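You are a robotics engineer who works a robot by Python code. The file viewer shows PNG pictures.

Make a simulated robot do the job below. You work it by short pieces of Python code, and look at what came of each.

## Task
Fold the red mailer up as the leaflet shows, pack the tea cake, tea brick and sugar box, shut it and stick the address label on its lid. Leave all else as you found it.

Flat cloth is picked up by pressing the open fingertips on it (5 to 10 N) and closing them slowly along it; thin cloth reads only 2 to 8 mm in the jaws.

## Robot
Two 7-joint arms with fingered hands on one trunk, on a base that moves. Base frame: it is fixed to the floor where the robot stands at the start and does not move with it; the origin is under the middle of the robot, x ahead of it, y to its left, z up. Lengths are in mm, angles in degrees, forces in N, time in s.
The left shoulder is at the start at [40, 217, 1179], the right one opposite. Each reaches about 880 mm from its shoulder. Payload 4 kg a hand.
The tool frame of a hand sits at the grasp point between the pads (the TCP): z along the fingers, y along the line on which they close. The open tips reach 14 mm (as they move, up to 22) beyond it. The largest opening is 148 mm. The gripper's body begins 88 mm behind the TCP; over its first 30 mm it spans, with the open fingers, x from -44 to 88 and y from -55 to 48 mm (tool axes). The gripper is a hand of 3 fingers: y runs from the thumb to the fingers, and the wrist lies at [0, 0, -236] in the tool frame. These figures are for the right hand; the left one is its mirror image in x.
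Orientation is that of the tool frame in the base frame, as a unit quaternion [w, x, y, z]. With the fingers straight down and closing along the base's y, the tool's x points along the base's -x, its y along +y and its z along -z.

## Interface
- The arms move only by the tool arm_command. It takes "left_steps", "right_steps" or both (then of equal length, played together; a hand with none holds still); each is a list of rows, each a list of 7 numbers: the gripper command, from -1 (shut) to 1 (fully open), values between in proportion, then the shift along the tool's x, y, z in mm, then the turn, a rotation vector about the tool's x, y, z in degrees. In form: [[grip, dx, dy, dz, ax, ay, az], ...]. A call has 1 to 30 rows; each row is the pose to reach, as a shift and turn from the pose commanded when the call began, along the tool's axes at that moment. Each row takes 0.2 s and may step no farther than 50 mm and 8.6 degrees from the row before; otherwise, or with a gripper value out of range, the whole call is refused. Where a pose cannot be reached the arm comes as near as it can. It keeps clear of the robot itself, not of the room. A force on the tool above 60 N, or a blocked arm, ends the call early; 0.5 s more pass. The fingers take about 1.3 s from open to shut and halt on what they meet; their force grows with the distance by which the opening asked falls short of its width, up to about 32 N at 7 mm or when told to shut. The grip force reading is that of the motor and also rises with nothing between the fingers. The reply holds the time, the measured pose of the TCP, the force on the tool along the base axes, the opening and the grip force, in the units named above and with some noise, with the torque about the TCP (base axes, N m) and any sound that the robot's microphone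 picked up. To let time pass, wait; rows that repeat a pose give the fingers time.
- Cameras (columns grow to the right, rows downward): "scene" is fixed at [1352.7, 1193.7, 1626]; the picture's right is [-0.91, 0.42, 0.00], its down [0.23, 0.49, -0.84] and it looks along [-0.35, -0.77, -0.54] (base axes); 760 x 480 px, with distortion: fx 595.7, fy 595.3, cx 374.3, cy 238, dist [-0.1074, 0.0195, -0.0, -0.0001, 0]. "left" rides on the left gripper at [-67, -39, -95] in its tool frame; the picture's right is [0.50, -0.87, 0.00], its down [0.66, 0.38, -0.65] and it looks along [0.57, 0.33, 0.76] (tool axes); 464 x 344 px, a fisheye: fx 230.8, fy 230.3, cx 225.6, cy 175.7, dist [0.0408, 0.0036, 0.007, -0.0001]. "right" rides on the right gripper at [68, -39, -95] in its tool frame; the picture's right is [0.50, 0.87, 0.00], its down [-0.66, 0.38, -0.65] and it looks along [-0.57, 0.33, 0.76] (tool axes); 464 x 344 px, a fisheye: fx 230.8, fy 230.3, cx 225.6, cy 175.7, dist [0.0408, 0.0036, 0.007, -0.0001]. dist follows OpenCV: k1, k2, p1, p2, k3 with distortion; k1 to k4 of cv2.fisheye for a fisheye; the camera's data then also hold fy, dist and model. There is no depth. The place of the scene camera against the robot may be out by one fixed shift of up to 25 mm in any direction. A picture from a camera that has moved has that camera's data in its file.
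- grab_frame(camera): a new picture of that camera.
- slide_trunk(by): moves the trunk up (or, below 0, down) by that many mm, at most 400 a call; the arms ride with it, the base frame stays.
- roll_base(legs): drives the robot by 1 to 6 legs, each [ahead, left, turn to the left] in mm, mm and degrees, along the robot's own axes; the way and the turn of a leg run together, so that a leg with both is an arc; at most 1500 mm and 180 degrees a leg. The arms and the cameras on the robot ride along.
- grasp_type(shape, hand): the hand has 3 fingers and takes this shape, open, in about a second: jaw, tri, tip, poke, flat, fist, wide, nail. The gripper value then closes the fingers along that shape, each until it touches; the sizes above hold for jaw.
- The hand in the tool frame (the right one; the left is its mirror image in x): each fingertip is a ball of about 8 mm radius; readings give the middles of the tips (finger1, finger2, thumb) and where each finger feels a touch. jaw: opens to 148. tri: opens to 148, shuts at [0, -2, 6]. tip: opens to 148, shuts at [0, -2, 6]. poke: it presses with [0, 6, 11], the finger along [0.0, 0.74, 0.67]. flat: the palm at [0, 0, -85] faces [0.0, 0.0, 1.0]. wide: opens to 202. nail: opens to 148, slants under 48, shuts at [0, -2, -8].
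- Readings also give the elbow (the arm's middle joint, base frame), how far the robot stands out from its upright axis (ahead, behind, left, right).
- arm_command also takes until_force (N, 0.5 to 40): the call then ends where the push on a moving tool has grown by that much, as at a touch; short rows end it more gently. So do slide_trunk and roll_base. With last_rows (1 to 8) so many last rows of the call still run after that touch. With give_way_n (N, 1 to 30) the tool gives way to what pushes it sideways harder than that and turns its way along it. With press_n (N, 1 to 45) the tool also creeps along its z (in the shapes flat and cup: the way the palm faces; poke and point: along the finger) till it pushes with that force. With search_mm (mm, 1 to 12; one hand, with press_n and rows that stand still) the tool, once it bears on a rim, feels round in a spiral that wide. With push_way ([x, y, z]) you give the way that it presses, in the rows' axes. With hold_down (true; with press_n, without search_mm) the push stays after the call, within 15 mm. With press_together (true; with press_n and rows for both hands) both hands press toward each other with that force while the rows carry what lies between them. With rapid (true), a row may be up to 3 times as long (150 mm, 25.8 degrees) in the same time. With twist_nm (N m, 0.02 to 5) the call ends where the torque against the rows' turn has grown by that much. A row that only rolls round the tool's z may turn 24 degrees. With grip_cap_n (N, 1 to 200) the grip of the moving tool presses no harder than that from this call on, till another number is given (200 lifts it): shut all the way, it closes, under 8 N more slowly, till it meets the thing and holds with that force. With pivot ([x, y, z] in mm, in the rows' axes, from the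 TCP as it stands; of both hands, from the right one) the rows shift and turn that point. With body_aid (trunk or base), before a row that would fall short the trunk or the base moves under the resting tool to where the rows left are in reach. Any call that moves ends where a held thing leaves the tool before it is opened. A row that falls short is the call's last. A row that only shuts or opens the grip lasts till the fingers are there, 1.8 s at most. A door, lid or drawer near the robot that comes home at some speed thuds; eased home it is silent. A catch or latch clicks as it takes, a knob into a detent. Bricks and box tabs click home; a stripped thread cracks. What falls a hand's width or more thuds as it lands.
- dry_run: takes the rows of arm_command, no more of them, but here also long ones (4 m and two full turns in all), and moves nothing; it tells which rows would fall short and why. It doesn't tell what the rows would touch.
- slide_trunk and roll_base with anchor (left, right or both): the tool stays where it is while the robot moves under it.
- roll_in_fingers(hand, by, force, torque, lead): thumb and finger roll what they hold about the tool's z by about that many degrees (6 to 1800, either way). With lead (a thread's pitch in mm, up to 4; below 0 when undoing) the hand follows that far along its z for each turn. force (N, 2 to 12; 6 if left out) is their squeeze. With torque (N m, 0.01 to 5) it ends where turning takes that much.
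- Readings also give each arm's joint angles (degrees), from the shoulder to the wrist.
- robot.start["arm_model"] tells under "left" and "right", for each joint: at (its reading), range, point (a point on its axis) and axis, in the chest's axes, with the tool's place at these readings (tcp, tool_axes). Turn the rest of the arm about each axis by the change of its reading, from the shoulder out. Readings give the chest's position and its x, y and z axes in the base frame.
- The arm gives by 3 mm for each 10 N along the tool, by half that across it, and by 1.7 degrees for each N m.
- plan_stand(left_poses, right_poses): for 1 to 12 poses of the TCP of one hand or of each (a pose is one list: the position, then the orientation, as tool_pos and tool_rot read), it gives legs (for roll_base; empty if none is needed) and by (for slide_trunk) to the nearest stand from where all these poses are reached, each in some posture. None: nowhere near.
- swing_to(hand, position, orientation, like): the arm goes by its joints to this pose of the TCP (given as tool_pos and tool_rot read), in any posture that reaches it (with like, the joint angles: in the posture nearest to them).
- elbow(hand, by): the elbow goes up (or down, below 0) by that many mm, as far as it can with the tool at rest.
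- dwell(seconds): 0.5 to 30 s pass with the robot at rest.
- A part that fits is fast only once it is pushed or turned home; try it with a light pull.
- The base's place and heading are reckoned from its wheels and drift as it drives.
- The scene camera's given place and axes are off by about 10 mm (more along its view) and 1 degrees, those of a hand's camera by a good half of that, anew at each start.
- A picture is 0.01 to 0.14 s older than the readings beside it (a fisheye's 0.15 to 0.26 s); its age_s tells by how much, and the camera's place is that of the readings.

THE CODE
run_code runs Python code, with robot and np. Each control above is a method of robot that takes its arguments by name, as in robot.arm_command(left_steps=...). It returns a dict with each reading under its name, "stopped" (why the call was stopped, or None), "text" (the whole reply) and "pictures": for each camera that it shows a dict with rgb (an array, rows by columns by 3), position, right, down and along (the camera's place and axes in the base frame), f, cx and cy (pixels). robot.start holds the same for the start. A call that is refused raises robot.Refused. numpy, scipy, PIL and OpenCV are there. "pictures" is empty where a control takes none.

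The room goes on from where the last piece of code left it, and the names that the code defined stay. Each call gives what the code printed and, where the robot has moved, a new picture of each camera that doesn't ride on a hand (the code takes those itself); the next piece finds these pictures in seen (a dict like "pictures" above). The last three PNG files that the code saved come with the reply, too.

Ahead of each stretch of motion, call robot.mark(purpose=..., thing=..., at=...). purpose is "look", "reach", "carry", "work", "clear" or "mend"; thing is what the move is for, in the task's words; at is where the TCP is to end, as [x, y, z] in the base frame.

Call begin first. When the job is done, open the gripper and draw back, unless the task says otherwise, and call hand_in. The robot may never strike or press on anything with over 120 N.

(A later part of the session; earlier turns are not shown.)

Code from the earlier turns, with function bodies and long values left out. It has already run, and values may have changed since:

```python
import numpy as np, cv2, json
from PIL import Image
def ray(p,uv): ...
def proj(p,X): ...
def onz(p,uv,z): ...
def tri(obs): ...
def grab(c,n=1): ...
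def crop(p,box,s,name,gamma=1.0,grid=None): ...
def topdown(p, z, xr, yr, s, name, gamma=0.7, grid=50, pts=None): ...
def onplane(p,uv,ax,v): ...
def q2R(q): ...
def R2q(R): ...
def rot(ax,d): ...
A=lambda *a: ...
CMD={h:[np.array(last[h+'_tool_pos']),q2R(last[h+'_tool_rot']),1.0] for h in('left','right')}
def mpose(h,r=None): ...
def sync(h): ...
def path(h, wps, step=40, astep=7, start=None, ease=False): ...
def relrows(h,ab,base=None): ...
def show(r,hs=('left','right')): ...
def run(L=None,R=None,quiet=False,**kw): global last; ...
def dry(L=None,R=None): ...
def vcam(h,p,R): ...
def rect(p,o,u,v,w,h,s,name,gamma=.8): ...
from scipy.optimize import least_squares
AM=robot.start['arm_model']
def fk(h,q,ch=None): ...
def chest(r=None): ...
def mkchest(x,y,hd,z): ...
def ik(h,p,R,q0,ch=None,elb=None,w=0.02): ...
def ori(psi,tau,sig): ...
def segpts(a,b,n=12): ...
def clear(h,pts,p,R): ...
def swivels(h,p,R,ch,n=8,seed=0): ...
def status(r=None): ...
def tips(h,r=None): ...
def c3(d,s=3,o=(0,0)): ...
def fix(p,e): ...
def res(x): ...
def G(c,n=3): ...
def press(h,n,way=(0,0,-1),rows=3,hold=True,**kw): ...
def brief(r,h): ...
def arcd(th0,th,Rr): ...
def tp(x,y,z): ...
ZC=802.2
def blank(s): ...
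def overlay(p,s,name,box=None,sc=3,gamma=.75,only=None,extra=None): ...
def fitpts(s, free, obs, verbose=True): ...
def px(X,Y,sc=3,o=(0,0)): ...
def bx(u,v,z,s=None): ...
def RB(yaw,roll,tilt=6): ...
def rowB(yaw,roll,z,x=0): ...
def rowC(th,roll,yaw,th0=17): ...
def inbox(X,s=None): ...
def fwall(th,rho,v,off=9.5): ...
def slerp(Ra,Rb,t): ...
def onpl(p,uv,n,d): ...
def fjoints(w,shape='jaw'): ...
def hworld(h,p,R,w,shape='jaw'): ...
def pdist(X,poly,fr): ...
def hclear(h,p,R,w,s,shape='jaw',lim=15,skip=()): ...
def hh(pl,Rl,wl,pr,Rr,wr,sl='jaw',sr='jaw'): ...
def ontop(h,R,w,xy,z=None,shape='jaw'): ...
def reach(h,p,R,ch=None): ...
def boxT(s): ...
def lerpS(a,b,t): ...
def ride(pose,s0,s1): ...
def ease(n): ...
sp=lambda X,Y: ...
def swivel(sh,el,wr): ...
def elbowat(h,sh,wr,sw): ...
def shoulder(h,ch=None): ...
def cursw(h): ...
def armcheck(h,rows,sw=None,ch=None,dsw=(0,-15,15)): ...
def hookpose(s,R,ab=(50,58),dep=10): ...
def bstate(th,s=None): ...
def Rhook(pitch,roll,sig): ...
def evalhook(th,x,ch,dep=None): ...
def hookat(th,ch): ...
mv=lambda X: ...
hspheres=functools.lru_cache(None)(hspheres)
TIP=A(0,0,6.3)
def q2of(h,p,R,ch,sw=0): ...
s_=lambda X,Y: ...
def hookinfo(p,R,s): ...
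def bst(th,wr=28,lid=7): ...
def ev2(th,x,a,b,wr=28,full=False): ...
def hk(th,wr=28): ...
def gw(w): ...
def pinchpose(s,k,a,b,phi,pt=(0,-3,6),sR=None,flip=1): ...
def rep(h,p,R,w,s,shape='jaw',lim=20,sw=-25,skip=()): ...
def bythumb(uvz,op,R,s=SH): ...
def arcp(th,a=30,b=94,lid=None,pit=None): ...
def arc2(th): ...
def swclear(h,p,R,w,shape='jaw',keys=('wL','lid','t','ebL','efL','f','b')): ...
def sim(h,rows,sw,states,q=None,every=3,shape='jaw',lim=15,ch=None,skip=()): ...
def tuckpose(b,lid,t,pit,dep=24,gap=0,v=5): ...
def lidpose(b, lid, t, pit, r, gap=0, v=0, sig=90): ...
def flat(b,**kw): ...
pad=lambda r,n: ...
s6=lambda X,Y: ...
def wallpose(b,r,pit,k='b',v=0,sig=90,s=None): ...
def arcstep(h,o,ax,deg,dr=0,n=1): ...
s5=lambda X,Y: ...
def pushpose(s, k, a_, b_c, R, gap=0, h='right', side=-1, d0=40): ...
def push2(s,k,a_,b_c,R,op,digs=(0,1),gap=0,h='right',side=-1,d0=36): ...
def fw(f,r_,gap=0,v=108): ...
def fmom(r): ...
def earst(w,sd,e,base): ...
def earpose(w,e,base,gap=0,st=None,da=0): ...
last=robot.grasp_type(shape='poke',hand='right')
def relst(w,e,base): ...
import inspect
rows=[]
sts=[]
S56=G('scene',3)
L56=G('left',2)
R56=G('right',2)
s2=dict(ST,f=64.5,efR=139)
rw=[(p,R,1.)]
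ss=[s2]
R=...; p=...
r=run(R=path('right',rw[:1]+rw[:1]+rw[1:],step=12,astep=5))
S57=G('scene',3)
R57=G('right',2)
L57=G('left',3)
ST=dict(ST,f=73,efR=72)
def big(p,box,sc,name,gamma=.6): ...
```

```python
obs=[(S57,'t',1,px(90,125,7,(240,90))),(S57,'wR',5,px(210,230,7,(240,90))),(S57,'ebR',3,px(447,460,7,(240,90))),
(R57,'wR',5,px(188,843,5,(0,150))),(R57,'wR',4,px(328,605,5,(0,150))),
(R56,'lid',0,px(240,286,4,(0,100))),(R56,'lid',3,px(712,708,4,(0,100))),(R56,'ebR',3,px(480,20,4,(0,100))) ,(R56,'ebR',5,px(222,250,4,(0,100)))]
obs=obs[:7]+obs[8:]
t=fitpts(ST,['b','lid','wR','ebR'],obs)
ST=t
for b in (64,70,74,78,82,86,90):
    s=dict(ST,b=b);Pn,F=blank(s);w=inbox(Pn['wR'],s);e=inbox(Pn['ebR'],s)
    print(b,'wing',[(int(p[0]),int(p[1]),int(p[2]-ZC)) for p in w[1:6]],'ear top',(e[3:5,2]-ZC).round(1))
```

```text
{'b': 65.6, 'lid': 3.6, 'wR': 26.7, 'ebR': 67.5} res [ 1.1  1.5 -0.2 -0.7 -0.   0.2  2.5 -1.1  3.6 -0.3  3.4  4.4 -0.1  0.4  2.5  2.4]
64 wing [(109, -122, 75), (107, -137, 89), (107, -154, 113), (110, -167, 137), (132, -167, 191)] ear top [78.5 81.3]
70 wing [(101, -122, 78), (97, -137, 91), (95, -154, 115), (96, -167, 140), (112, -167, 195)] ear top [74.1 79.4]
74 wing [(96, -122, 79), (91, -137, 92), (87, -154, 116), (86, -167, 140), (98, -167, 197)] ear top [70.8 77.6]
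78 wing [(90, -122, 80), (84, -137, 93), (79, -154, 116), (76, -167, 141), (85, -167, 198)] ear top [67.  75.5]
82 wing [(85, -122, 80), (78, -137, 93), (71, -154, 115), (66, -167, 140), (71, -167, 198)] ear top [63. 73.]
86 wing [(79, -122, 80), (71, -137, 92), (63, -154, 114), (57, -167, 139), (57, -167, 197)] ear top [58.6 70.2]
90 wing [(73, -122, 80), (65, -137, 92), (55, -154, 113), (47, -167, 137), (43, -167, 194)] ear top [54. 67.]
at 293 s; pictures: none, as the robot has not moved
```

```python
print([ (j['range']) for j in robot.start['arm_model']['right']['joints']] if 'joints' in robot.start['arm_model']['right'] else robot.start['arm_model']['right'].keys())
X0,rad,tag=hworld('right',np.zeros(3),np.eye(3),0,'poke')
for t_ in dict.fromkeys(tag): 
    m=tag==t_;print(t_,X0[m][0].round(),X0[m][-1].round(),rad[m].round()[[0,-1]],m.sum())
```

```text
dict_keys(['at', 'range', 'point', 'axis', 'slides', 'tcp', 'tool_axes'])
f0.0 [ 31.  18. -92.] [ 55.  32. -47.] [10. 10.] 7
f0.1 [ 55.  32. -47.] [ 34.  20. -25.] [9. 9.] 5
f0.2 [ 34.  20. -25.] [ 22.  13. -30.] [8. 8.] 3
tip0 [ 17.  10. -33.] [ 17.  10. -33.] [8. 8.] 1
f1.0 [-31.  18. -92.] [-55.  32. -47.] [10. 10.] 7
f1.1 [-55.  32. -47.] [-34.  20. -25.] [9. 9.] 5
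f1.2 [-34.  20. -25.] [-22.  13. -30.] [8. 8.] 3
tip1 [-17.  10. -33.] [-17.  10. -33.] [8. 8.] 1
f2.0 [  0. -36. -92.] [  0. -32. -39.] [10. 10.] 7
f2.1 [  0. -32. -39.] [  0. -16.  -9.] [9. 9.] 5
f2.2 [  0. -16.  -9.] [ 0. -6.  1.] [8. 8.] 3
tip2 [0. 0. 6.] [0. 0. 6.] [8. 8.] 1
palm [  27.    0. -106.] [  23.  -14. -106.] [19. 19.] 12
wrist [   0.    0. -125.] [   0.    0. -236.] [36. 52.] 5
cam [  73.  -42. -103.] [  51.  -29. -113.] [17. 12.] 2
at 293 s; pictures: none, as the robot has not moved
```

```python
print(AM['right']['range'],AM['left']['range'])
import scipy.sparse as sp, time
_HS={}
def HS(h,w,shape):
    k=(h,round(w),shape)
    if k not in _HS: _HS[k]=hspheres(h,round(w),shape)
    return _HS[k]
def tabled(X,rad):
    # distance to the table slab
    d=np.stack([np.maximum(530-X[:,0],X[:,0]-1170),np.maximum(-430-X[:,1],X[:,1]-755),X[:,2]-800],1)
    return np.linalg.norm(np.maximum(d,0),axis=1)+np.minimum(d.max(1),0)-rad
def mkobs(s,skip=()):
    Pn,F=blank(s);return {k:(Pn[k],F[k]) for k in Pn if not k.startswith('slot') and k not in skip}
def armcost(h,q,p,R,pts):
    rg=np.array(AM[h]['range']);out=[.6*np.maximum(0,rg[:,0]+12-q),.6*np.maximum(0,q-rg[:,1]+12)]
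    if h=='right': out.append([.5*max(0,-478-pts[3][1]),.5*max(0,-495-pts[5][1])])
    else:
        c=clear(h,pts,p,R);out.append([.3*max(0,30-c[k]) for k in('sd','T','leaf','disp')])
    out.append([.3*max(0,22-q[3])])
    return np.concatenate(out)
def optpath(h,nodes,q0,qs=None,wq=.12,first=True,ch=None,nfev=60):
    # nodes: list of functions (p,R)->residuals
    N=len(nodes);qs=np.array(qs if qs is not None else [q0]*N,float)
    def nr(i,q):
        p,R,pts=fk(h,q,ch);return np.concatenate([nodes[i](p,R),armcost(h,q,p,R,pts)])
    sizes=[len(nr(i,qs[i])) for i in range(N)];off=np.r_[0,np.cumsum(sizes)]
    def sm(Q):
        Q2=np.vstack([q0,Q]) if first else Q
        return np.r_[wq*np.diff(Q2,axis=0).ravel(),2*wq*np.diff(Q2,2,axis=0).ravel()]
    def f(x):
        Q=x.reshape(N,7);return np.concatenate([nr(i,Q[i]) for i in range(N)]+[sm(Q)])
    Js=np.array([sm(np.eye(N*7)[j].reshape(N,7))-sm(np.zeros((N,7))) for j in range(N*7)]).T
    def jac(x):
        Q=x.reshape(N,7);J=np.zeros((off[-1],N*7))
        for i in range(N):
            r0=nr(i,Q[i])
            for j in range(7):
                q=Q[i].copy();q[j]+=.02;J[off[i]:off[i+1],i*7+j]=(nr(i,q)-r0)/.02
        return np.vstack([J,Js])
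    o=least_squares(f,qs.ravel(),jac,max_nfev=nfev);return o.x.reshape(N,7),o.cost
def poke_node(h,s,k,a0,b0,side=-1,gap=0,wa=.5,wb=.08,mar=9,near=('sR','rR','iR','efR','ebR','f','b','wR','lid','floor')):
    S_,tag=HS(h,0,'poke');ob=mkobs(s);o,a,b,n=ob[k][1];th=np.isin(tag,['tip2','f2.2']);th1=tag=='f2.1'
    def r(p,R):
        X=S_[:,:3]@R.T+p;rad=S_[:,3];T=p+R@TIP;d=T-o
        out=[[wa*(d@a-a0),wb*(d@b-b0),max(0,abs(d@b)-62),1.5*(side*(d@n)-(9.1 if side<0 else 9.1)-gap-(2.2*0 if side<0 else 0))]]
        for kk in near:
            dd=pdist(X,*ob[kk])-rad;m=np.full(len(X),mar*1.)
            if kk==k: m[th]=-1;m[th1]=2
            out.append(.6*np.maximum(0,m-dd))
        out.append(.6*np.maximum(0,6-tabled(X,rad)));out.append(.5*np.maximum(0,-552-(X[:,1]-rad)))
        return np.concatenate(out)
    return r
Pn,F=blank(dict(ST));print(F['floor'],ZC)
```

```text
[[-66.0, 170.0], [-23.0, 147.0], [-147.0, 147.0], [2.0, 144.0], [-164.0, 164.0], [-164.0, 164.0], [-172.0, 172.0]] [[-66.0, 170.0], [-23.0, 147.0], [-147.0, 147.0], [2.0, 144.0], [-164.0, 164.0], [-164.0, 164.0], [-172.0, 172.0]]
(array([ 839.6, -210. ,  802.2]), array([1. , 0.1, 0. ]), array([-0.1,  1. ,  0. ]), array([0., 0., 1.])) 802.2
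at 293 s; pictures: none, as the robot has not moved
```

```python
def poke_node(h,s,k,a0,b0,side=-1,gap=0,wa=.5,wb=.08,mar=9,near=('sR','rR','iR','efR','ebR','f','b','wR','lid','floor')):
    S_,tag=HS(h,0,'poke');ob=mkobs(s);o,a,b,n=ob[k][1];th=np.isin(tag,['tip2','f2.2']);th1=tag=='f2.1'
    def r(p,R):
        X=S_[:,:3]@R.T+p;rad=S_[:,3];T=p+R@TIP;d=T-o
        out=[[wa*(d@a-a0),wb*(d@b-b0),max(0,abs(d@b)-62),1.5*(side*(d@n)-(10.2 if side<0 else 8)-gap)]]
        for kk in near:
            dd=pdist(X,*ob[kk])-rad;m=np.full(len(X),mar*1.)
            if kk==k: m[th]=-.5+gap/2;m[th1]=1+gap/2
            out.append(.6*np.maximum(0,m-dd))
        out.append(.6*np.maximum(0,6-tabled(X,rad)));out.append(.5*np.maximum(0,-552-(X[:,1]-rad)))
        return np.concatenate(out)
    return r
def sideS(s,i,base=None,sd='R'):
    base=base or ST;e=np.interp(s,[45,90,100],[0,1,1.5]);d=dict(base);d['s'+sd]=s;d['i'+sd]=i
    for w in'fb': d['e'+w+sd]=base['e'+w+sd]+(90-base['e'+w+sd])*e
    return d
SI=[(0,0),(8,14),(20,16),(33,16),(46,16),(60,16),(74,16),(86,20),(93,35),(94,55),(94,75),(92,95),(88,115),(82,135)]
aa=[60,60,60,60,60,60,60,60,60,60,58,56,54,52]
sts=[sideS(s,i) for s,i in SI]
nodes=[poke_node('right',s,'iR',a,-40,gap=3 if j==0 else 0) for j,(s,a) in enumerate(zip(sts,aa))]
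q0=np.array(last['right_joint angles'],float)
def init(h,poses,q,sw):
    out=[];sh=shoulder(h)
    for p,R in poses:
        q,err,pts=ik(h,p,R,q,elb=elbowat(h,sh,p-236*R[:,2],sw));out.append(q)
    return np.array(out)
def descr(h,Q,sts,w=0,shape='poke',k=None,lim=9,ch=None):
    for j,(q,s) in enumerate(zip(Q,sts)):
        p,R,pts=fk(h,q,ch);ww=w[j] if np.ndim(w) else w;X,rad,tag=hworld(h,p,R,ww,shape);Rb=rot('z',-s['yaw'])@R;z=Rb[:,2]
        ex=''
        if k: o,a,b,n=blank(s)[1][k];d=p+R@TIP-o;ex=(round(d@a),round(d@b),round(d@n,1))
        print(j,p.round(),'pit %d rol %d'%(np.degrees(np.arcsin(z[0])),np.degrees(np.arctan2(z[1],-z[2]))),'y',Rb[:,1].round(1),q.round().astype(int).tolist(),'el',pts[3].round(),'tab',int(tabled(X,rad).min()),'ymin',int((X[:,1]-rad).min()),ex,hclear(h,p,R,ww,s,shape,lim))
res={}
for nm,(pit0,rol0,sig0) in {'a':(40,13,-30),'b':(45,0,-70),'c':(25,25,0)}.items():
    poses=[]
    for j,s in enumerate(sts):
        t=min(1,j/8);R=rot('z',3.3)@rot('x',rol0*(1-t)+10*t)@ori(0,pit0*(1-t)+18*t,sig0*(1-t))
        o,a,b,n=blank(s)[1]['iR'];poses.append((o+a*aa[j]-b*55-n*10-R@TIP,R))
    t0=time.time();Q,c=optpath('right',nodes,q0,init('right',poses,q0,21),nfev=40);res[nm]=Q
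    print(nm,round(c,1),round(time.time()-t0));descr('right',Q,sts,k='iR')
```

```text
a 54.7 26
0 [ 791. -485.  795.] pit 17 rol -8 y [ 0.   1.  -0.1] [81, 56, -113, 65, -108, 51, 89] el [ 472. -455. 1149.] tab 16 ymin -535 (69, -62, np.float64(-13.5)) {'iR': (-4, 'f2.2')}
1 [ 818. -478.  834.] pit 23 rol -1 y [0.3 1.  0.1] [82, 57, -107, 62, -97, 51, 94] el [ 467. -460. 1156.] tab 41 ymin -529 (64, -35, np.float64(-10.7)) {'iR': (-3, 'f2.2')}
2 [ 817. -466.  863.] pit 24 rol 5 y [0.4 0.9 0.3] [84, 60, -105, 63, -90, 54, 98] el [ 456. -468. 1165.] tab 59 ymin -542 (60, -34, np.float64(-10.2)) {'iR': (0, 'tip2')}
3 [ 814. -450.  891.] pit 25 rol 10 y [0.5 0.8 0.4] [86, 62, -104, 65, -87, 58, 100] el [ 447. -475. 1175.] tab 79 ymin -547 (60, -37, np.float64(-10.2)) {'iR': (0, 'tip2')}
4 [ 810. -429.  915.] pit 24 rol 14 y [0.5 0.8 0.4] [89, 63, -103, 68, -85, 61, 101] el [ 443. -478. 1184.] tab 101 ymin -541 (60, -39, np.float64(-10.2)) {'iR': (0, 'tip2')}
5 [ 809. -401.  934.] pit 23 rol 18 y [0.5 0.8 0.5] [91, 62, -104, 71, -84, 64, 102] el [ 445. -477. 1192.] tab 120 ymin -526 (60, -39, np.float64(-10.2)) {'iR': (0, 'tip2')}
6 [ 807. -369.  946.] pit 21 rol 20 y [0.4 0.8 0.5] [93, 61, -104, 73, -84, 66, 103] el [ 452. -472. 1198.] tab 132 ymin -503 (60, -39, np.float64(-10.2)) {'iR': (0, 'tip2')}
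7 [ 806. -335.  949.] pit 18 rol 21 y [0.4 0.8 0.5] [94, 58, -105, 75, -84, 68, 104] el [ 465. -464. 1204.] tab 135 ymin -473 (60, -39, np.float64(-10.2)) {'iR': (0, 'tip2')}
8 [ 804. -303.  942.] pit 14 rol 20 y [0.3 0.8 0.4] [95, 55, -107, 77, -86, 69, 104] el [ 481. -451. 1207.] tab 128 ymin -439 (60, -39, np.float64(-10.2)) {'iR': (0, 'tip2')}
9 [ 803. -283.  928.] pit 12 rol 18 y [0.3 0.9 0.4] [95, 52, -109, 77, -88, 70, 105] el [ 497. -438. 1207.] tab 113 ymin -411 (60, -40, np.float64(-10.2)) {'iR': (0, 'tip2')}
10 [ 802. -273.  909.] pit 9 rol 15 y [0.3 0.9 0.3] [95, 49, -111, 77, -90, 70, 105] el [ 511. -425. 1206.] tab 94 ymin -387 (58, -40, np.float64(-10.2)) {'iR': (0, 'tip2')}
11 [ 802. -273.  890.] pit 8 rol 11 y [0.2 0.9 0.2] [95, 46, -114, 76, -93, 70, 105] el [ 523. -413. 1205.] tab 76 ymin -370 (56, -40, np.float64(-10.2)) {'iR': (0, 'tip2')}
12 [ 802. -280.  875.] pit 6 rol 6 y [0.2 1.  0.1] [95, 44, -117, 75, -96, 70, 105] el [ 532. -403. 1204.] tab 60 ymin -359 (54, -40, np.float64(-10.2)) {'iR': (0, 'tip2')}
13 [ 804. -293.  863.] pit 6 rol 1 y [0.2 1.  0. ] [95, 42, -119, 74, -99, 70, 106] el [ 539. -394. 1204.] tab 48 ymin -353 (52, -40, np.float64(-10.3)) {'efR': (9, 'f2.1'), 'iR': (0, 'tip2')}
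b 56.2 24
0 [ 791. -475.  796.] pit 15 rol -14 y [-0.2  0.9 -0.3] [85, 54, -119, 70, -118, 54, 84] el [ 485. -446. 1159.] tab 13 ymin -532 (59, -62, np.float64(-11.8)) {'iR': (-7, 'f2.2')}
1 [ 808. -479.  834.] pit 18 rol -10 y [-0.   1.  -0.2] [88, 56, -117, 68, -111, 54, 87] el [ 477. -454. 1173.] tab 44 ymin -532 (65, -45, np.float64(-10.9)) {'iR': (-4, 'f2.2')}
2 [ 812. -466.  864.] pit 20 rol -4 y [ 0.1  1.  -0. ] [90, 58, -114, 69, -104, 56, 90] el [ 468. -461. 1184.] tab 60 ymin -517 (61, -40, np.float64(-10.5)) {'iR': (-2, 'f2.2')}
3 [ 812. -450.  891.] pit 20 rol 0 y [0.2 1.  0.1] [93, 59, -113, 70, -100, 60, 93] el [ 462. -466. 1195.] tab 79 ymin -506 (60, -39, np.float64(-10.2)) {'iR': (0, 'tip2')}
4 [ 810. -428.  915.] pit 20 rol 4 y [0.3 1.  0.2] [96, 59, -112, 72, -96, 63, 95] el [ 459. -468. 1205.] tab 101 ymin -502 (60, -40, np.float64(-10.2)) {'iR': (0, 'tip2')}
5 [ 809. -400.  935.] pit 19 rol 8 y [0.3 0.9 0.2] [98, 59, -112, 74, -94, 66, 97] el [ 460. -466. 1213.] tab 120 ymin -489 (60, -40, np.float64(-10.2)) {'iR': (0, 'tip2')}
6 [ 807. -368.  946.] pit 18 rol 11 y [0.3 0.9 0.3] [99, 58, -112, 76, -93, 68, 99] el [ 467. -461. 1219.] tab 132 ymin -468 (60, -39, np.float64(-10.2)) {'iR': (0, 'tip2')}
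7 [ 806. -334.  949.] pit 15 rol 13 y [0.2 0.9 0.3] [100, 55, -112, 78, -92, 70, 100] el [ 478. -453. 1223.] tab 135 ymin -441 (60, -39, np.float64(-10.2)) {'iR': (0, 'tip2')}
8 [ 804. -302.  942.] pit 13 rol 13 y [0.2 0.9 0.3] [99, 53, -112, 80, -92, 70, 101] el [ 492. -441. 1224.] tab 128 ymin -410 (60, -39, np.float64(-10.2)) {'iR': (0, 'tip2')}
9 [ 803. -282.  928.] pit 11 rol 12 y [0.1 1.  0.2] [98, 50, -113, 80, -93, 70, 101] el [ 505. -430. 1221.] tab 113 ymin -386 (60, -40, np.float64(-10.2)) {'iR': (0, 'tip2')}
10 [ 802. -272.  909.] pit 9 rol 10 y [0.1 1.  0.2] [97, 47, -114, 80, -95, 69, 102] el [ 516. -419. 1216.] tab 94 ymin -368 (58, -40, np.float64(-10.2)) {'iR': (0, 'tip2')}
11 [ 802. -272.  891.] pit 8 rol 7 y [0.1 1.  0.2] [96, 46, -116, 79, -97, 69, 102] el [ 524. -411. 1211.] tab 76 ymin -358 (56, -41, np.float64(-10.2)) {'iR': (0, 'tip2')}
12 [ 802. -280.  875.] pit 8 rol 4 y [0.1 1.  0.1] [95, 44, -117, 78, -99, 69, 102] el [ 530. -405. 1207.] tab 60 ymin -353 (54, -40, np.float64(-10.2)) {'iR': (0, 'tip2')}
13 [ 804. -293.  863.] pit 7 rol 1 y [0.1 1.  0. ] [95, 43, -119, 77, -101, 69, 102] el [ 534. -401. 1204.] tab 48 ymin -354 (52, -40, np.float64(-10.3)) {'efR': (9, 'f2.1'), 'iR': (0, 'tip2')}
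c 54.5 24
0 [ 791. -485.  795.] pit 16 rol -8 y [ 0.   1.  -0.1] [81, 55, -113, 64, -108, 53, 88] el [ 475. -453. 1149.] tab 18 ymin -536 (69, -62, np.float64(-13.5)) {'iR': (-4, 'f2.2')}
1 [ 818. -478.  834.] pit 21 rol -1 y [0.3 1.  0.1] [82, 56, -107, 60, -97, 54, 91] el [ 473. -455. 1156.] tab 42 ymin -528 (64, -35, np.float64(-10.7)) {'iR': (-3, 'f2.2')}
2 [ 818. -466.  863.] pit 22 rol 5 y [0.4 0.9 0.2] [84, 58, -105, 61, -91, 58, 93] el [ 464. -463. 1165.] tab 59 ymin -542 (60, -34, np.float64(-10.2)) {'iR': (0, 'tip2')}
3 [ 814. -450.  891.] pit 22 rol 10 y [0.4 0.8 0.3] [87, 60, -104, 62, -87, 62, 93] el [ 456. -469. 1175.] tab 79 ymin -547 (60, -37, np.float64(-10.2)) {'iR': (0, 'tip2')}
4 [ 810. -429.  915.] pit 22 rol 14 y [0.4 0.8 0.4] [89, 61, -103, 65, -85, 65, 94] el [ 452. -472. 1184.] tab 101 ymin -542 (60, -39, np.float64(-10.2)) {'iR': (0, 'tip2')}
5 [ 809. -401.  934.] pit 20 rol 18 y [0.4 0.8 0.4] [91, 60, -103, 67, -84, 68, 93] el [ 454. -471. 1193.] tab 120 ymin -527 (60, -39, np.float64(-10.2)) {'iR': (0, 'tip2')}
6 [ 807. -369.  946.] pit 18 rol 20 y [0.3 0.8 0.4] [93, 59, -104, 70, -84, 71, 93] el [ 462. -466. 1199.] tab 132 ymin -503 (60, -39, np.float64(-10.2)) {'iR': (0, 'tip2')}
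7 [ 806. -335.  949.] pit 15 rol 21 y [0.3 0.9 0.4] [94, 57, -105, 72, -85, 73, 93] el [ 474. -457. 1204.] tab 135 ymin -473 (60, -39, np.float64(-10.2)) {'iR': (0, 'tip2')}
8 [ 804. -302.  942.] pit 12 rol 20 y [0.2 0.9 0.4] [95, 54, -106, 74, -86, 74, 92] el [ 489. -445. 1206.] tab 128 ymin -439 (60, -39, np.float64(-10.2)) {'iR': (0, 'tip2')}
9 [ 803. -283.  928.] pit 9 rol 18 y [0.1 0.9 0.3] [94, 51, -108, 75, -88, 74, 92] el [ 504. -432. 1206.] tab 113 ymin -410 (60, -40, np.float64(-10.2)) {'iR': (0, 'tip2')}
10 [ 802. -273.  909.] pit 7 rol 15 y [0.1 1.  0.3] [94, 48, -110, 75, -91, 74, 91] el [ 517. -419. 1203.] tab 94 ymin -387 (58, -40, np.float64(-10.2)) {'iR': (0, 'tip2')}
11 [ 802. -273.  890.] pit 6 rol 11 y [0.  1.  0.2] [94, 45, -112, 74, -94, 73, 91] el [ 526. -409. 1201.] tab 76 ymin -371 (56, -40, np.float64(-10.2)) {'iR': (0, 'tip2')}
12 [ 803. -280.  875.] pit 5 rol 6 y [-0.   1.   0.1] [93, 44, -115, 74, -97, 73, 90] el [ 534. -401. 1200.] tab 60 ymin -360 (54, -40, np.float64(-10.2)) {'iR': (0, 'tip2')}
13 [ 804. -293.  863.] pit 5 rol 2 y [-0.1  1.   0. ] [93, 42, -117, 73, -100, 73, 90] el [ 539. -394. 1199.] tab 48 ymin -364 (52, -40, np.float64(-10.3)) {'iR': (0, 'tip2')}
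at 293 s; pictures: none, as the robot has not moved
```

```python
IPOLY=[(0,-75.5),(74,-72.5),(74,-57),(78,-56),(78,-28),(74,-27),(74,27),(78,28),(78,56),(74,57),(74,72.5),(0,75.5)]
def mkobs(s,skip=()):
    Pn,F=blank(s)
    for k in('iR','iL'): o,a,b,n=F[k];Pn[k]=np.array([o+a*p+b*q for p,q in IPOLY])
    return {k:(Pn[k],F[k]) for k in Pn if not k.startswith('slot') and k not in skip}
def poke_node(h,s,k,a0,b0,side=-1,gap=0,wa=.8,wb=.1,mar=9,wd=.3,near=('sR','rR','iR','efR','ebR','f','b','wR','lid','floor')):
    S_,tag=HS(h,0,'poke');ob=mkobs(s);o,a,b,n=ob[k][1];th=np.isin(tag,['tip2','f2.2','f2.1'])
    def r(p,R):
        X=S_[:,:3]@R.T+p;rad=S_[:,3];T=p+R@TIP;d=T-o;dn=side*(d@n)-(10.2 if side<0 else 8)-gap
        out=[[wa*(d@a-a0),wb*(d@b-b0),max(0,abs(d@b)-58),wd*dn,3*min(0,dn)]]
        for kk in near:
            dd=pdist(X,*ob[kk])-rad;m=np.full(len(X),mar*1.)
            if kk==k: m[th]=gap;out.append([1.5*(dd[th].min()-gap)]);out.append(1.5*np.maximum(0,m-dd))
            else: out.append(.6*np.maximum(0,m-dd))
        out.append(.6*np.maximum(0,6-tabled(X,rad)));out.append(.5*np.maximum(0,-552-(X[:,1]-rad)))
        return np.concatenate(out)
    return r
nodes=[poke_node('right',s,'iR',a,-40,gap=2 if j==0 else 0) for j,(s,a) in enumerate(zip(sts,[61,61,60,60,60,60,60,60,60,60,58,56,54,52]))]
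for nm in('a',):
    Q,c=optpath('right',nodes,q0,res[nm],nfev=50,first=False,wq=.1);res[nm+'2']=Q
    print(nm,round(c,1));descr('right',Q,sts,k='iR')
```

```text
a 16.6
0 [ 794. -482.  786.] pit 26 rol 2 y [0.2 1.  0.1] [74, 60, -106, 63, -88, 40, 87] el [ 446. -470. 1131.] tab 5 ymin -547 (65, -59, np.float64(-21.6)) {'iR': (2, 'f2.1')}
1 [ 805. -478.  830.] pit 24 rol 3 y [0.3 0.9 0.2] [81, 60, -107, 63, -89, 49, 93] el [ 452. -469. 1153.] tab 39 ymin -547 (61, -48, np.float64(-14.0)) {'iR': (1, 'f2.1')}
2 [ 812. -466.  863.] pit 24 rol 6 y [0.4 0.9 0.3] [85, 60, -106, 63, -88, 55, 97] el [ 455. -469. 1167.] tab 59 ymin -546 (60, -39, np.float64(-10.2)) {'iR': (0, 'tip2')}
3 [ 810. -451.  891.] pit 24 rol 10 y [0.5 0.8 0.4] [87, 62, -105, 65, -87, 59, 100] el [ 447. -475. 1177.] tab 79 ymin -546 (60, -41, np.float64(-10.2)) {'iR': (0, 'tip2')}
4 [ 808. -429.  915.] pit 24 rol 14 y [0.5 0.8 0.4] [89, 63, -104, 68, -85, 62, 101] el [ 443. -478. 1185.] tab 101 ymin -541 (60, -41, np.float64(-10.2)) {'iR': (0, 'tip2')}
5 [ 808. -401.  934.] pit 23 rol 18 y [0.5 0.8 0.5] [91, 62, -104, 71, -84, 64, 102] el [ 445. -477. 1192.] tab 120 ymin -526 (60, -40, np.float64(-10.2)) {'iR': (0, 'tip2')}
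6 [ 807. -369.  946.] pit 21 rol 20 y [0.4 0.8 0.5] [93, 61, -104, 73, -84, 67, 103] el [ 452. -472. 1198.] tab 132 ymin -503 (60, -40, np.float64(-10.2)) {'iR': (0, 'tip2')}
7 [ 805. -335.  949.] pit 18 rol 21 y [0.4 0.8 0.5] [94, 58, -105, 75, -84, 68, 104] el [ 465. -464. 1204.] tab 135 ymin -474 (60, -39, np.float64(-10.2)) {'iR': (0, 'tip2')}
8 [ 804. -303.  942.] pit 14 rol 21 y [0.3 0.8 0.4] [95, 55, -107, 77, -86, 69, 104] el [ 481. -451. 1206.] tab 128 ymin -439 (60, -40, np.float64(-10.2)) {'iR': (0, 'tip2')}
9 [ 803. -283.  928.] pit 11 rol 18 y [0.3 0.9 0.4] [95, 52, -109, 77, -88, 70, 105] el [ 497. -438. 1207.] tab 113 ymin -411 (60, -40, np.float64(-10.2)) {'iR': (0, 'tip2')}
10 [ 802. -273.  909.] pit 9 rol 15 y [0.3 0.9 0.3] [95, 49, -111, 77, -90, 70, 105] el [ 511. -425. 1206.] tab 94 ymin -387 (58, -40, np.float64(-10.2)) {'iR': (0, 'tip2')}
11 [ 802. -273.  890.] pit 8 rol 11 y [0.2 0.9 0.2] [95, 46, -114, 76, -93, 70, 105] el [ 523. -413. 1205.] tab 76 ymin -371 (56, -40, np.float64(-10.2)) {'iR': (0, 'tip2')}
12 [ 803. -280.  875.] pit 6 rol 6 y [0.2 1.  0.1] [95, 44, -117, 75, -96, 70, 105] el [ 532. -403. 1204.] tab 60 ymin -360 (54, -40, np.float64(-10.2)) {'iR': (0, 'tip2')}
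13 [ 804. -293.  863.] pit 6 rol 1 y [0.2 1.  0. ] [95, 42, -120, 74, -99, 70, 106] el [ 539. -394. 1204.] tab 48 ymin -353 (52, -40, np.float64(-10.2)) {'efR': (9, 'f2.1'), 'iR': (0, 'tip2')}
at 293 s; pictures: none, as the robot has not moved
```

```python
PA=[fk('right',q)[:2] for q in res['a2']];stsA=sts
R0a=PA[0][1];p_c,R_c,_=CMD['right']
wp=[(A(788,-410,868),slerp(R_c,R0a,.35),1),(A(772,-462,845),slerp(R_c,R0a,.8),1),(A(764,-486,812),R0a,1),(A(766,-490,790),R0a,1)]
rows=path('right',wp,step=28,astep=6)
sim('right',rows,cursw('right'),ST,every=1,shape='poke',lim=12)
for p,R,g in rows: X,rad,tag=hworld('right',p,R,0,'poke');print(int(tabled(X,rad).min()),int((X[:,1]-rad).min()),end=' | ')
d=dry(R=rows)
```

```text
0 [ 793. -382.  868.] 518 [94, 57, -116, 85, -114, 60, 85] 0.0 el [ 471. -459. 1196.] {'ymin': -528, 'disp': 305} {'efR': (11, 'f1.1')}
1 [ 790. -396.  868.] 521 [93, 59, -116, 84, -112, 58, 87] 0.0 el [ 462. -465. 1195.] {'ymin': -535, 'disp': 319} {}
2 [ 788. -410.  868.] 524 [93, 60, -116, 83, -110, 56, 88] 0.0 el [ 454. -471. 1193.] {'ymin': -541, 'disp': 333} {}
3 [ 783. -427.  860.] 528 [91, 62, -115, 82, -107, 53, 90] 0.0 el [ 442. -478. 1187.] {'ymin': -548, 'disp': 349} {}
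4 [ 777. -445.  853.] 533 [89, 64, -114, 80, -104, 51, 92] 0.0 el [ 431. -484. 1180.] {'ymin': -554, 'disp': 364} {}
5 [ 772. -462.  845.] 539 [86, 66, -112, 78, -101, 48, 93] 0.0 el [ 420. -490. 1173.] {'ymin': -559, 'disp': 381} {}
6 [ 768. -474.  828.] 546 [82, 67, -109, 76, -99, 45, 94] 0.0 el [ 415. -491. 1161.] {'ymin': -561, 'disp': 391} {}
7 [ 764. -486.  812.] 554 [77, 67, -105, 73, -96, 42, 94] 0.0 el [ 411. -492. 1148.] {'ymin': -561, 'disp': 401} {'iR': (8, 'tip2')}
8 [ 766. -490.  790.] 565 [71, 65, -101, 69, -94, 41, 91] 0.0 el [ 416. -486. 1132.] {'ymin': -556, 'disp': 402} {}
54 -461 | 54 -472 | 54 -483 | 46 -496 | 41 -508 | 42 -524 | 35 -538 | 28 -551 | 13 -555 | every row is in reach
right fingertips at the last pose, as now bent (base frame): [[741.0, -480.0, 811.0], [770.0, -486.0, 824.0], [771.0, -490.0, 782.0]]
at 293 s; pictures: scene
```

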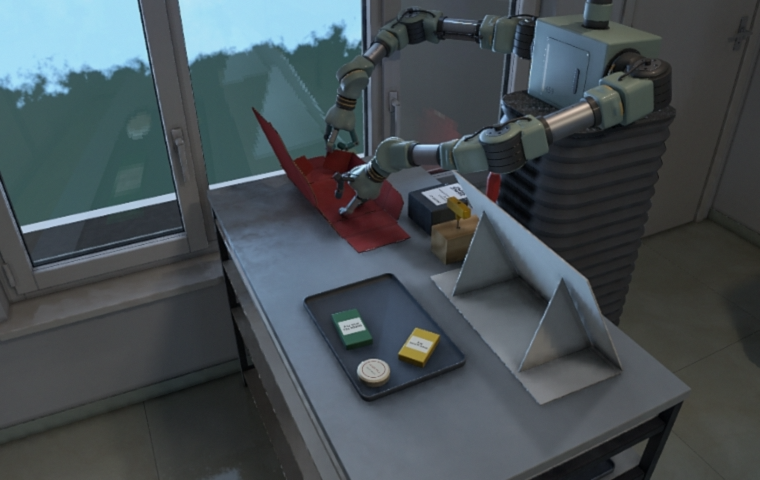

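```python
wp=[(A(792,-410,868),slerp(R_c,R0a,.3),1),(A(780,-462,845),slerp(R_c,R0a,.75),1),(A(766,-484,815),R0a,1)]
robot.mark(purpose='reach',thing='right side panel of the red mailer',at=[794,-482,787])
r=run(R=path('right',wp,step=28,astep=6));status();print(cursw('right'))
R58=G('right',2);overlay(R58,ST,'c.png',None,2)
```

```text
t 295.4 stopped: None
  right [ 768.1 -482.9  813.9] err [ 2.1  1.1 -1.1] aerr 0.3 F [0.4, -0.3, 0.9] w 0.2 gf 0.0 elb [413.9, -492.7, 1151.7] q [76, 68, -104, 74, -98, 43, 95]
  extra {'left_still pressing with': 32, 'left_touch': [[-18.9, 15.5, 15.2], [19.0, 16.4, 15.8], None], "right joints allow a turn about the tool's z of": [80.0, -260.0], 'stops so far': 2}
left {'sd': 24, 'T': 57, 'leaf': 50, 'disp': 59, 'ymin': -133}
right {'sd': 443, 'T': 509, 'leaf': 560, 'disp': 398, 'ymin': -563}
21.148579188533358
at 295 s; pictures: scene, c.png
```

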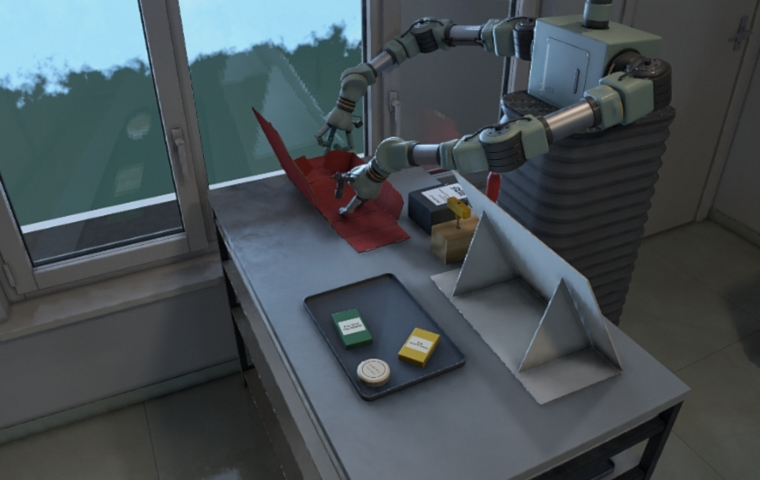

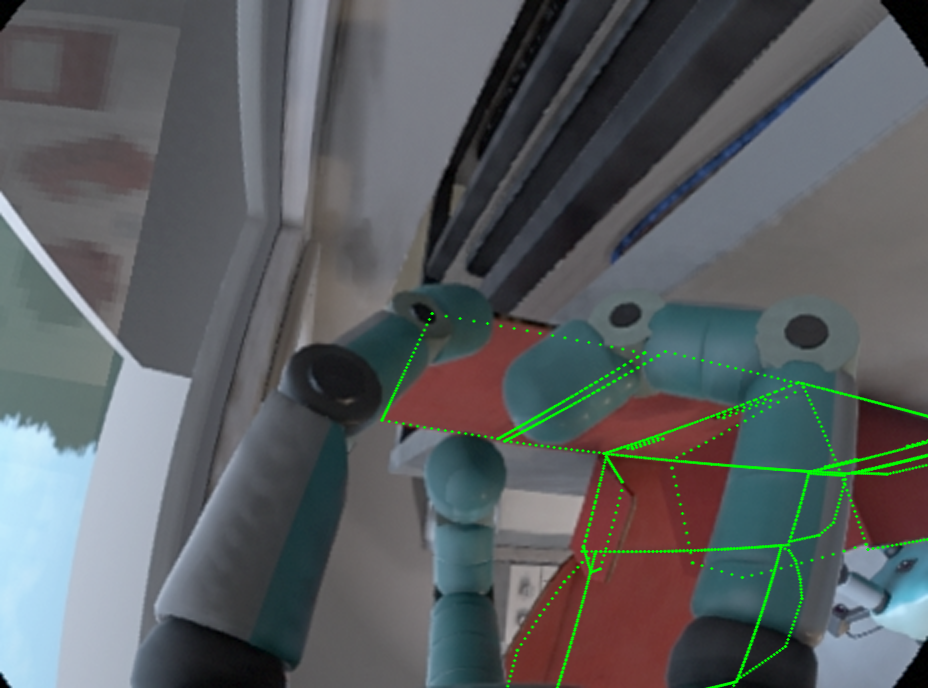

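```python
S58=G('scene',4);L58=G('left',3)
overlay(S58,ST,'a.png',(270,130,390,210),9,gamma=.6,only=['efR','ebR','f','b']);big(S58,(270,130,390,210),9,'b.png');big(R58,(260,150,464,330),5,'c.png')
```

```text
at 295 s; pictures: a.png, b.png, c.png
```

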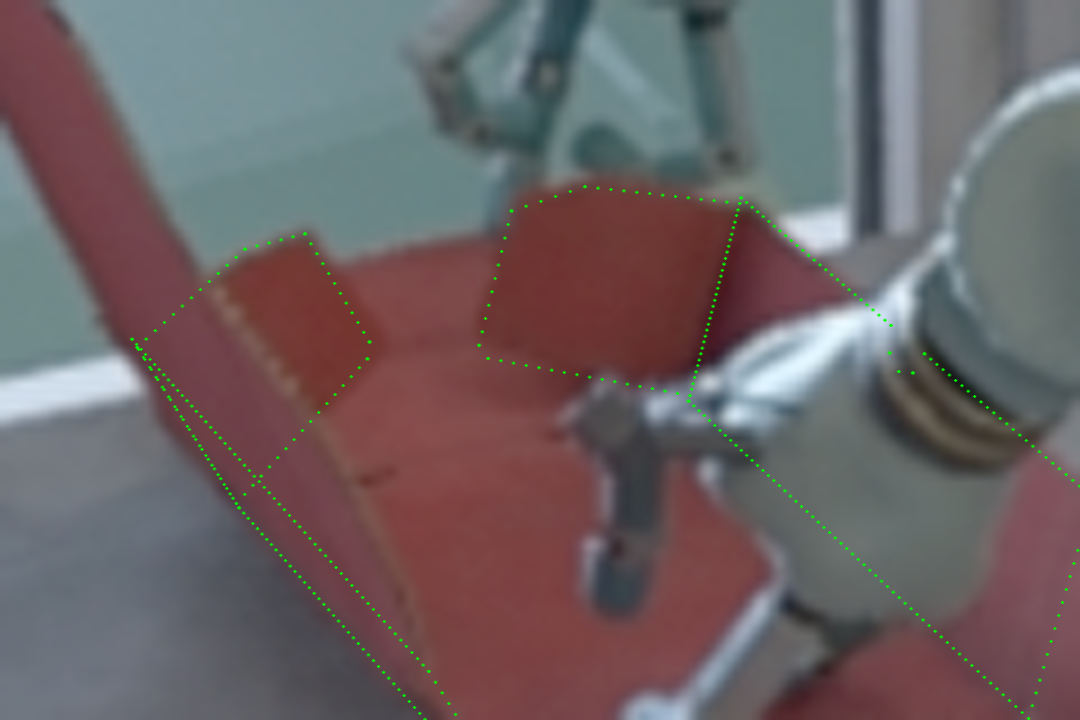

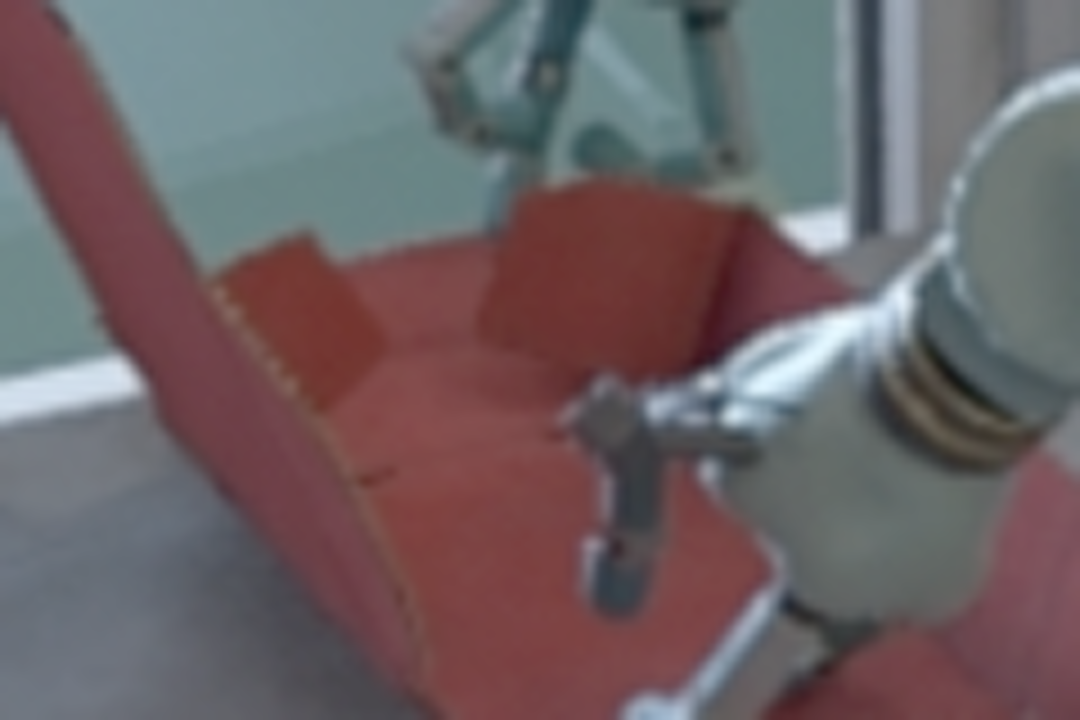

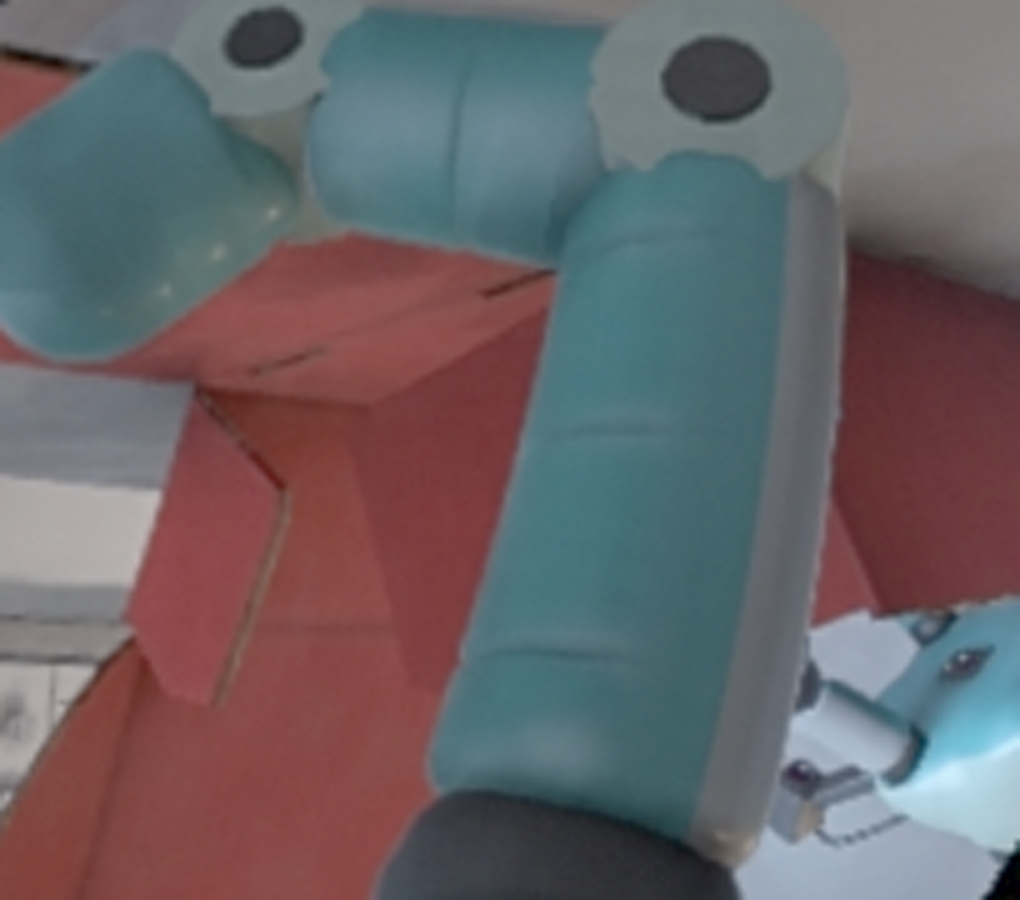

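```python
r5=lambda X,Y:px(X,Y,5,(260,150));s9=lambda X,Y:px(X,Y,9,(270,130))
obs=[(R58,'ebR',2,r5(287,492)),(R58,'ebR',3,r5(217,705)),(R58,'ebR',5,r5(128,622)),(R58,'efR',2,r5(352,432)),(R58,'efR',3,r5(412,688)),(R58,'efR',5,r5(872,610)),
(S58,'efR',5,s9(745,205)),(S58,'efR',3,s9(522,195)),(S58,'efR',2,s9(478,330)),(S58,'ebR',3,s9(308,230)),(S58,'ebR',2,s9(388,350)),(L57,'ebR',2,px(795,204,2)),(L57,'ebR',3,px(870,158,2))]
ST=fitpts(ST,['f','b','efR','ebR'],obs[:11])
robot.mark(purpose='reach',thing='right side panel of the red mailer',at=[794,-482,787])
rows=path('right',[(A(768,-488,790),R0a,1),(A(782,-486,786),R0a,1),(A(795,-481,787),R0a,1)],step=16)
r=run(R=rows);print(r.get('right_touch'))
robot.mark(purpose='work',thing='right side panel of the red mailer',at=PA[2][0].round().tolist())
rows=path('right',[(A(799,-480,808),slerp(R0a,PA[1][1],.5),1),(PA[1][0],PA[1][1],1),(PA[2][0],PA[2][1],1)],step=14)
r=run(R=rows);print(r.get('right_touch'));status()
R59=G('right',2);S59=G('scene',3);overlay(R59,sideS(20,16),'c.png',None,2);overlay(S59,sideS(20,16),'a.png',(240,80,440,240),6)
```

```text
{'f': 71.2, 'b': 62.8, 'efR': 63.8, 'ebR': 73.8} res [-0.7  0.7  1.4 -4.2  5.  -2.   0.8 -3.1  0.2 -5.4  1.1 -1.2  0.  -0.2 -0.7 -0.   0.2 -0.2  0.1  0.5 -1.  -1.2]
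t 296.8 stopped: None
  right [ 797.8 -481.2  783.9] err [ 2.8 -0.2 -3.1] aerr 0.2 F [0.8, -0.3, 0.7] w 0.2 gf 0.0 elb [445.2, -467.2, 1126.4] q [72, 60, -101, 63, -92, 41, 89]
  extra {'left_still pressing with': 32, 'left_touch': [[-18.7, 15.9, 15.0], [19.1, 15.6, 15.7], None], "right joints allow a turn about the tool's z of": [80.0, -260.0], 'stops so far': 2}
None
t 298.8 stopped: None
  right [ 816.3 -465.1  859.6] err [ 3.9  0.8 -3.8] aerr 0.4 F [-0.6, -0.3, -0.7] w 0.2 gf 0.0 elb [455.0, -470.3, 1165.7] q [84, 61, -104, 64, -90, 55, 98]
  extra {'left_still pressing with': 32, 'left_touch': [[-19.1, 16.2, 15.1], [19.2, 15.5, 14.6], None], 'right_touch': [None, None, [0.6, 3.5, 0.3]], "right joints allow a turn about the tool's z of": [70.0, -270.0], 'stops so far': 2}
[None, None, [0.6, 3.5, 0.3]]
left {'sd': 22, 'T': 57, 'leaf': 49, 'disp': 59, 'ymin': -132}
right {'sd': 442, 'T': 509, 'leaf': 560, 'disp': 399, 'ymin': -548}
at 299 s; pictures: scene, c.png, a.png
```

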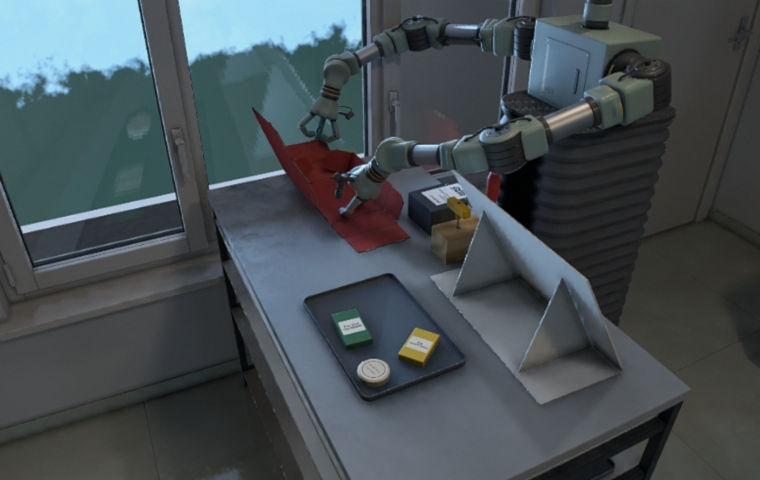

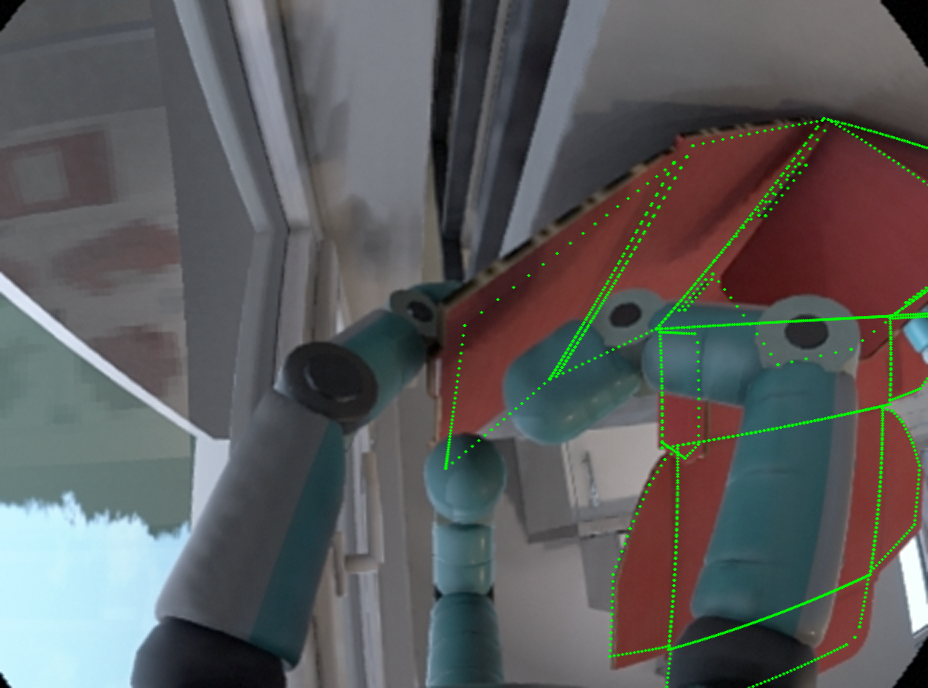

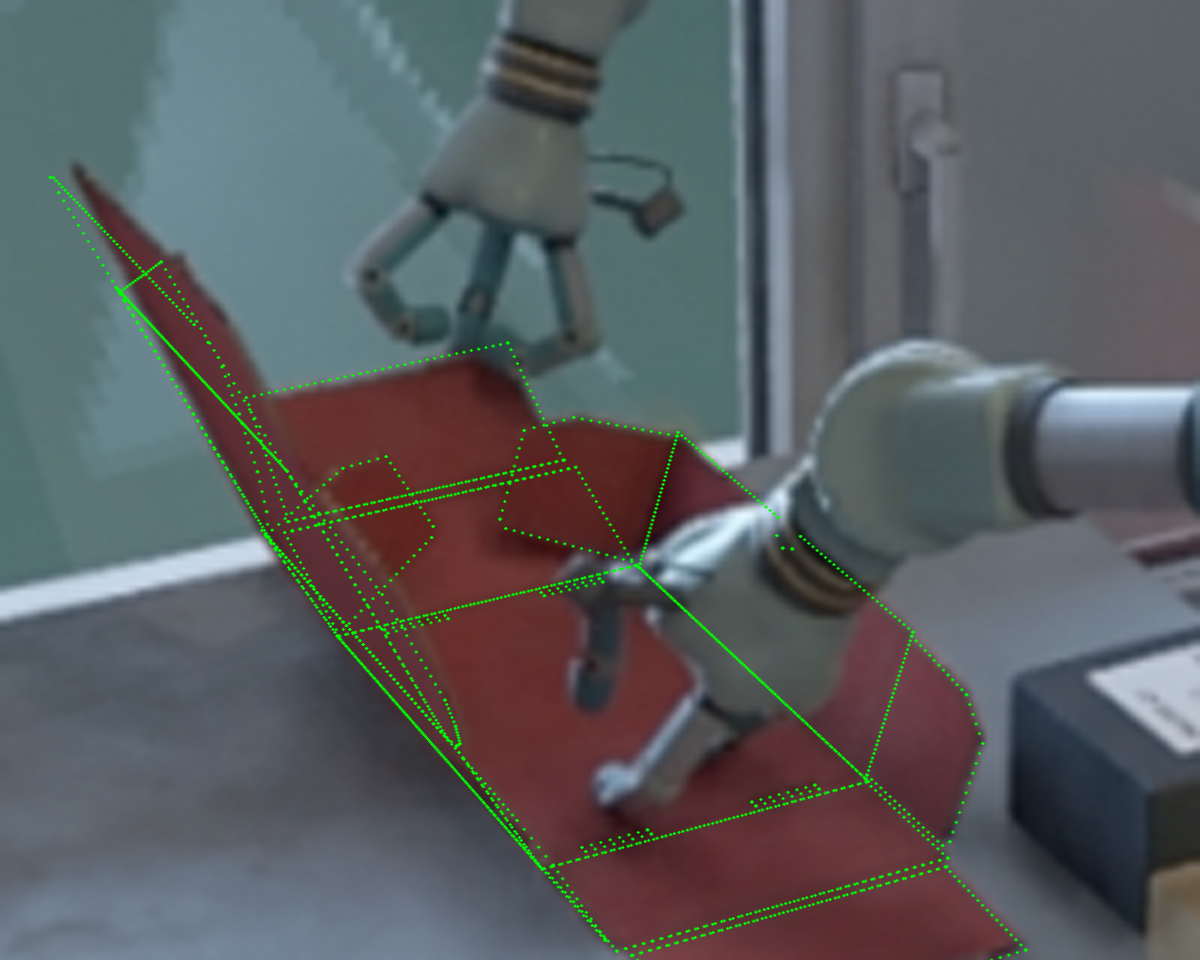

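```python
ST['b']=64.5
off=A(-3,-1,3)
robot.mark(purpose='work',thing='right side panel of the red mailer',at=PA[5][0].round().tolist())
rows=path('right',[(PA[j][0]+off,PA[j][1],1) for j in(3,4,5)],step=17)
r=run(R=rows);print(r.get('right_touch'));status()
R60=G('right',2);S60=G('scene',3);L60=G('left',2);s_t=sideS(60,16);overlay(R60,s_t,'c.png',None,2);overlay(S60,s_t,'a.png',(240,80,440,240),6,gamma=.6);overlay(L60,s_t,'b.png',(300,0,464,250),4,gamma=.6)
```

```text
t 301.0 stopped: None
  right [ 807.1 -401.4  933.9] err [ 2.4  0.8 -3.1] aerr 0.2 F [-0.2, -1.0, -0.5] w 0.2 gf 0.2 elb [441.0, -477.2, 1190.0] q [90, 64, -101, 72, -86, 65, 104]
  extra {'left_still pressing with': 32, 'left_touch': [[-18.7, 16.1, 15.2], [19.2, 16.4, 14.0], None], 'right_touch': [None, None, [4.2, 6.2, 6.1]], "right joints allow a turn about the tool's z of": [70.0, -270.0], 'stops so far': 2}
[None, None, [4.2, 6.2, 6.1]]
left {'sd': 22, 'T': 57, 'leaf': 49, 'disp': 59, 'ymin': -133}
right {'sd': 442, 'T': 507, 'leaf': 560, 'disp': 374, 'ymin': -552}
at 301 s; pictures: scene, c.png, a.png, b.png
```

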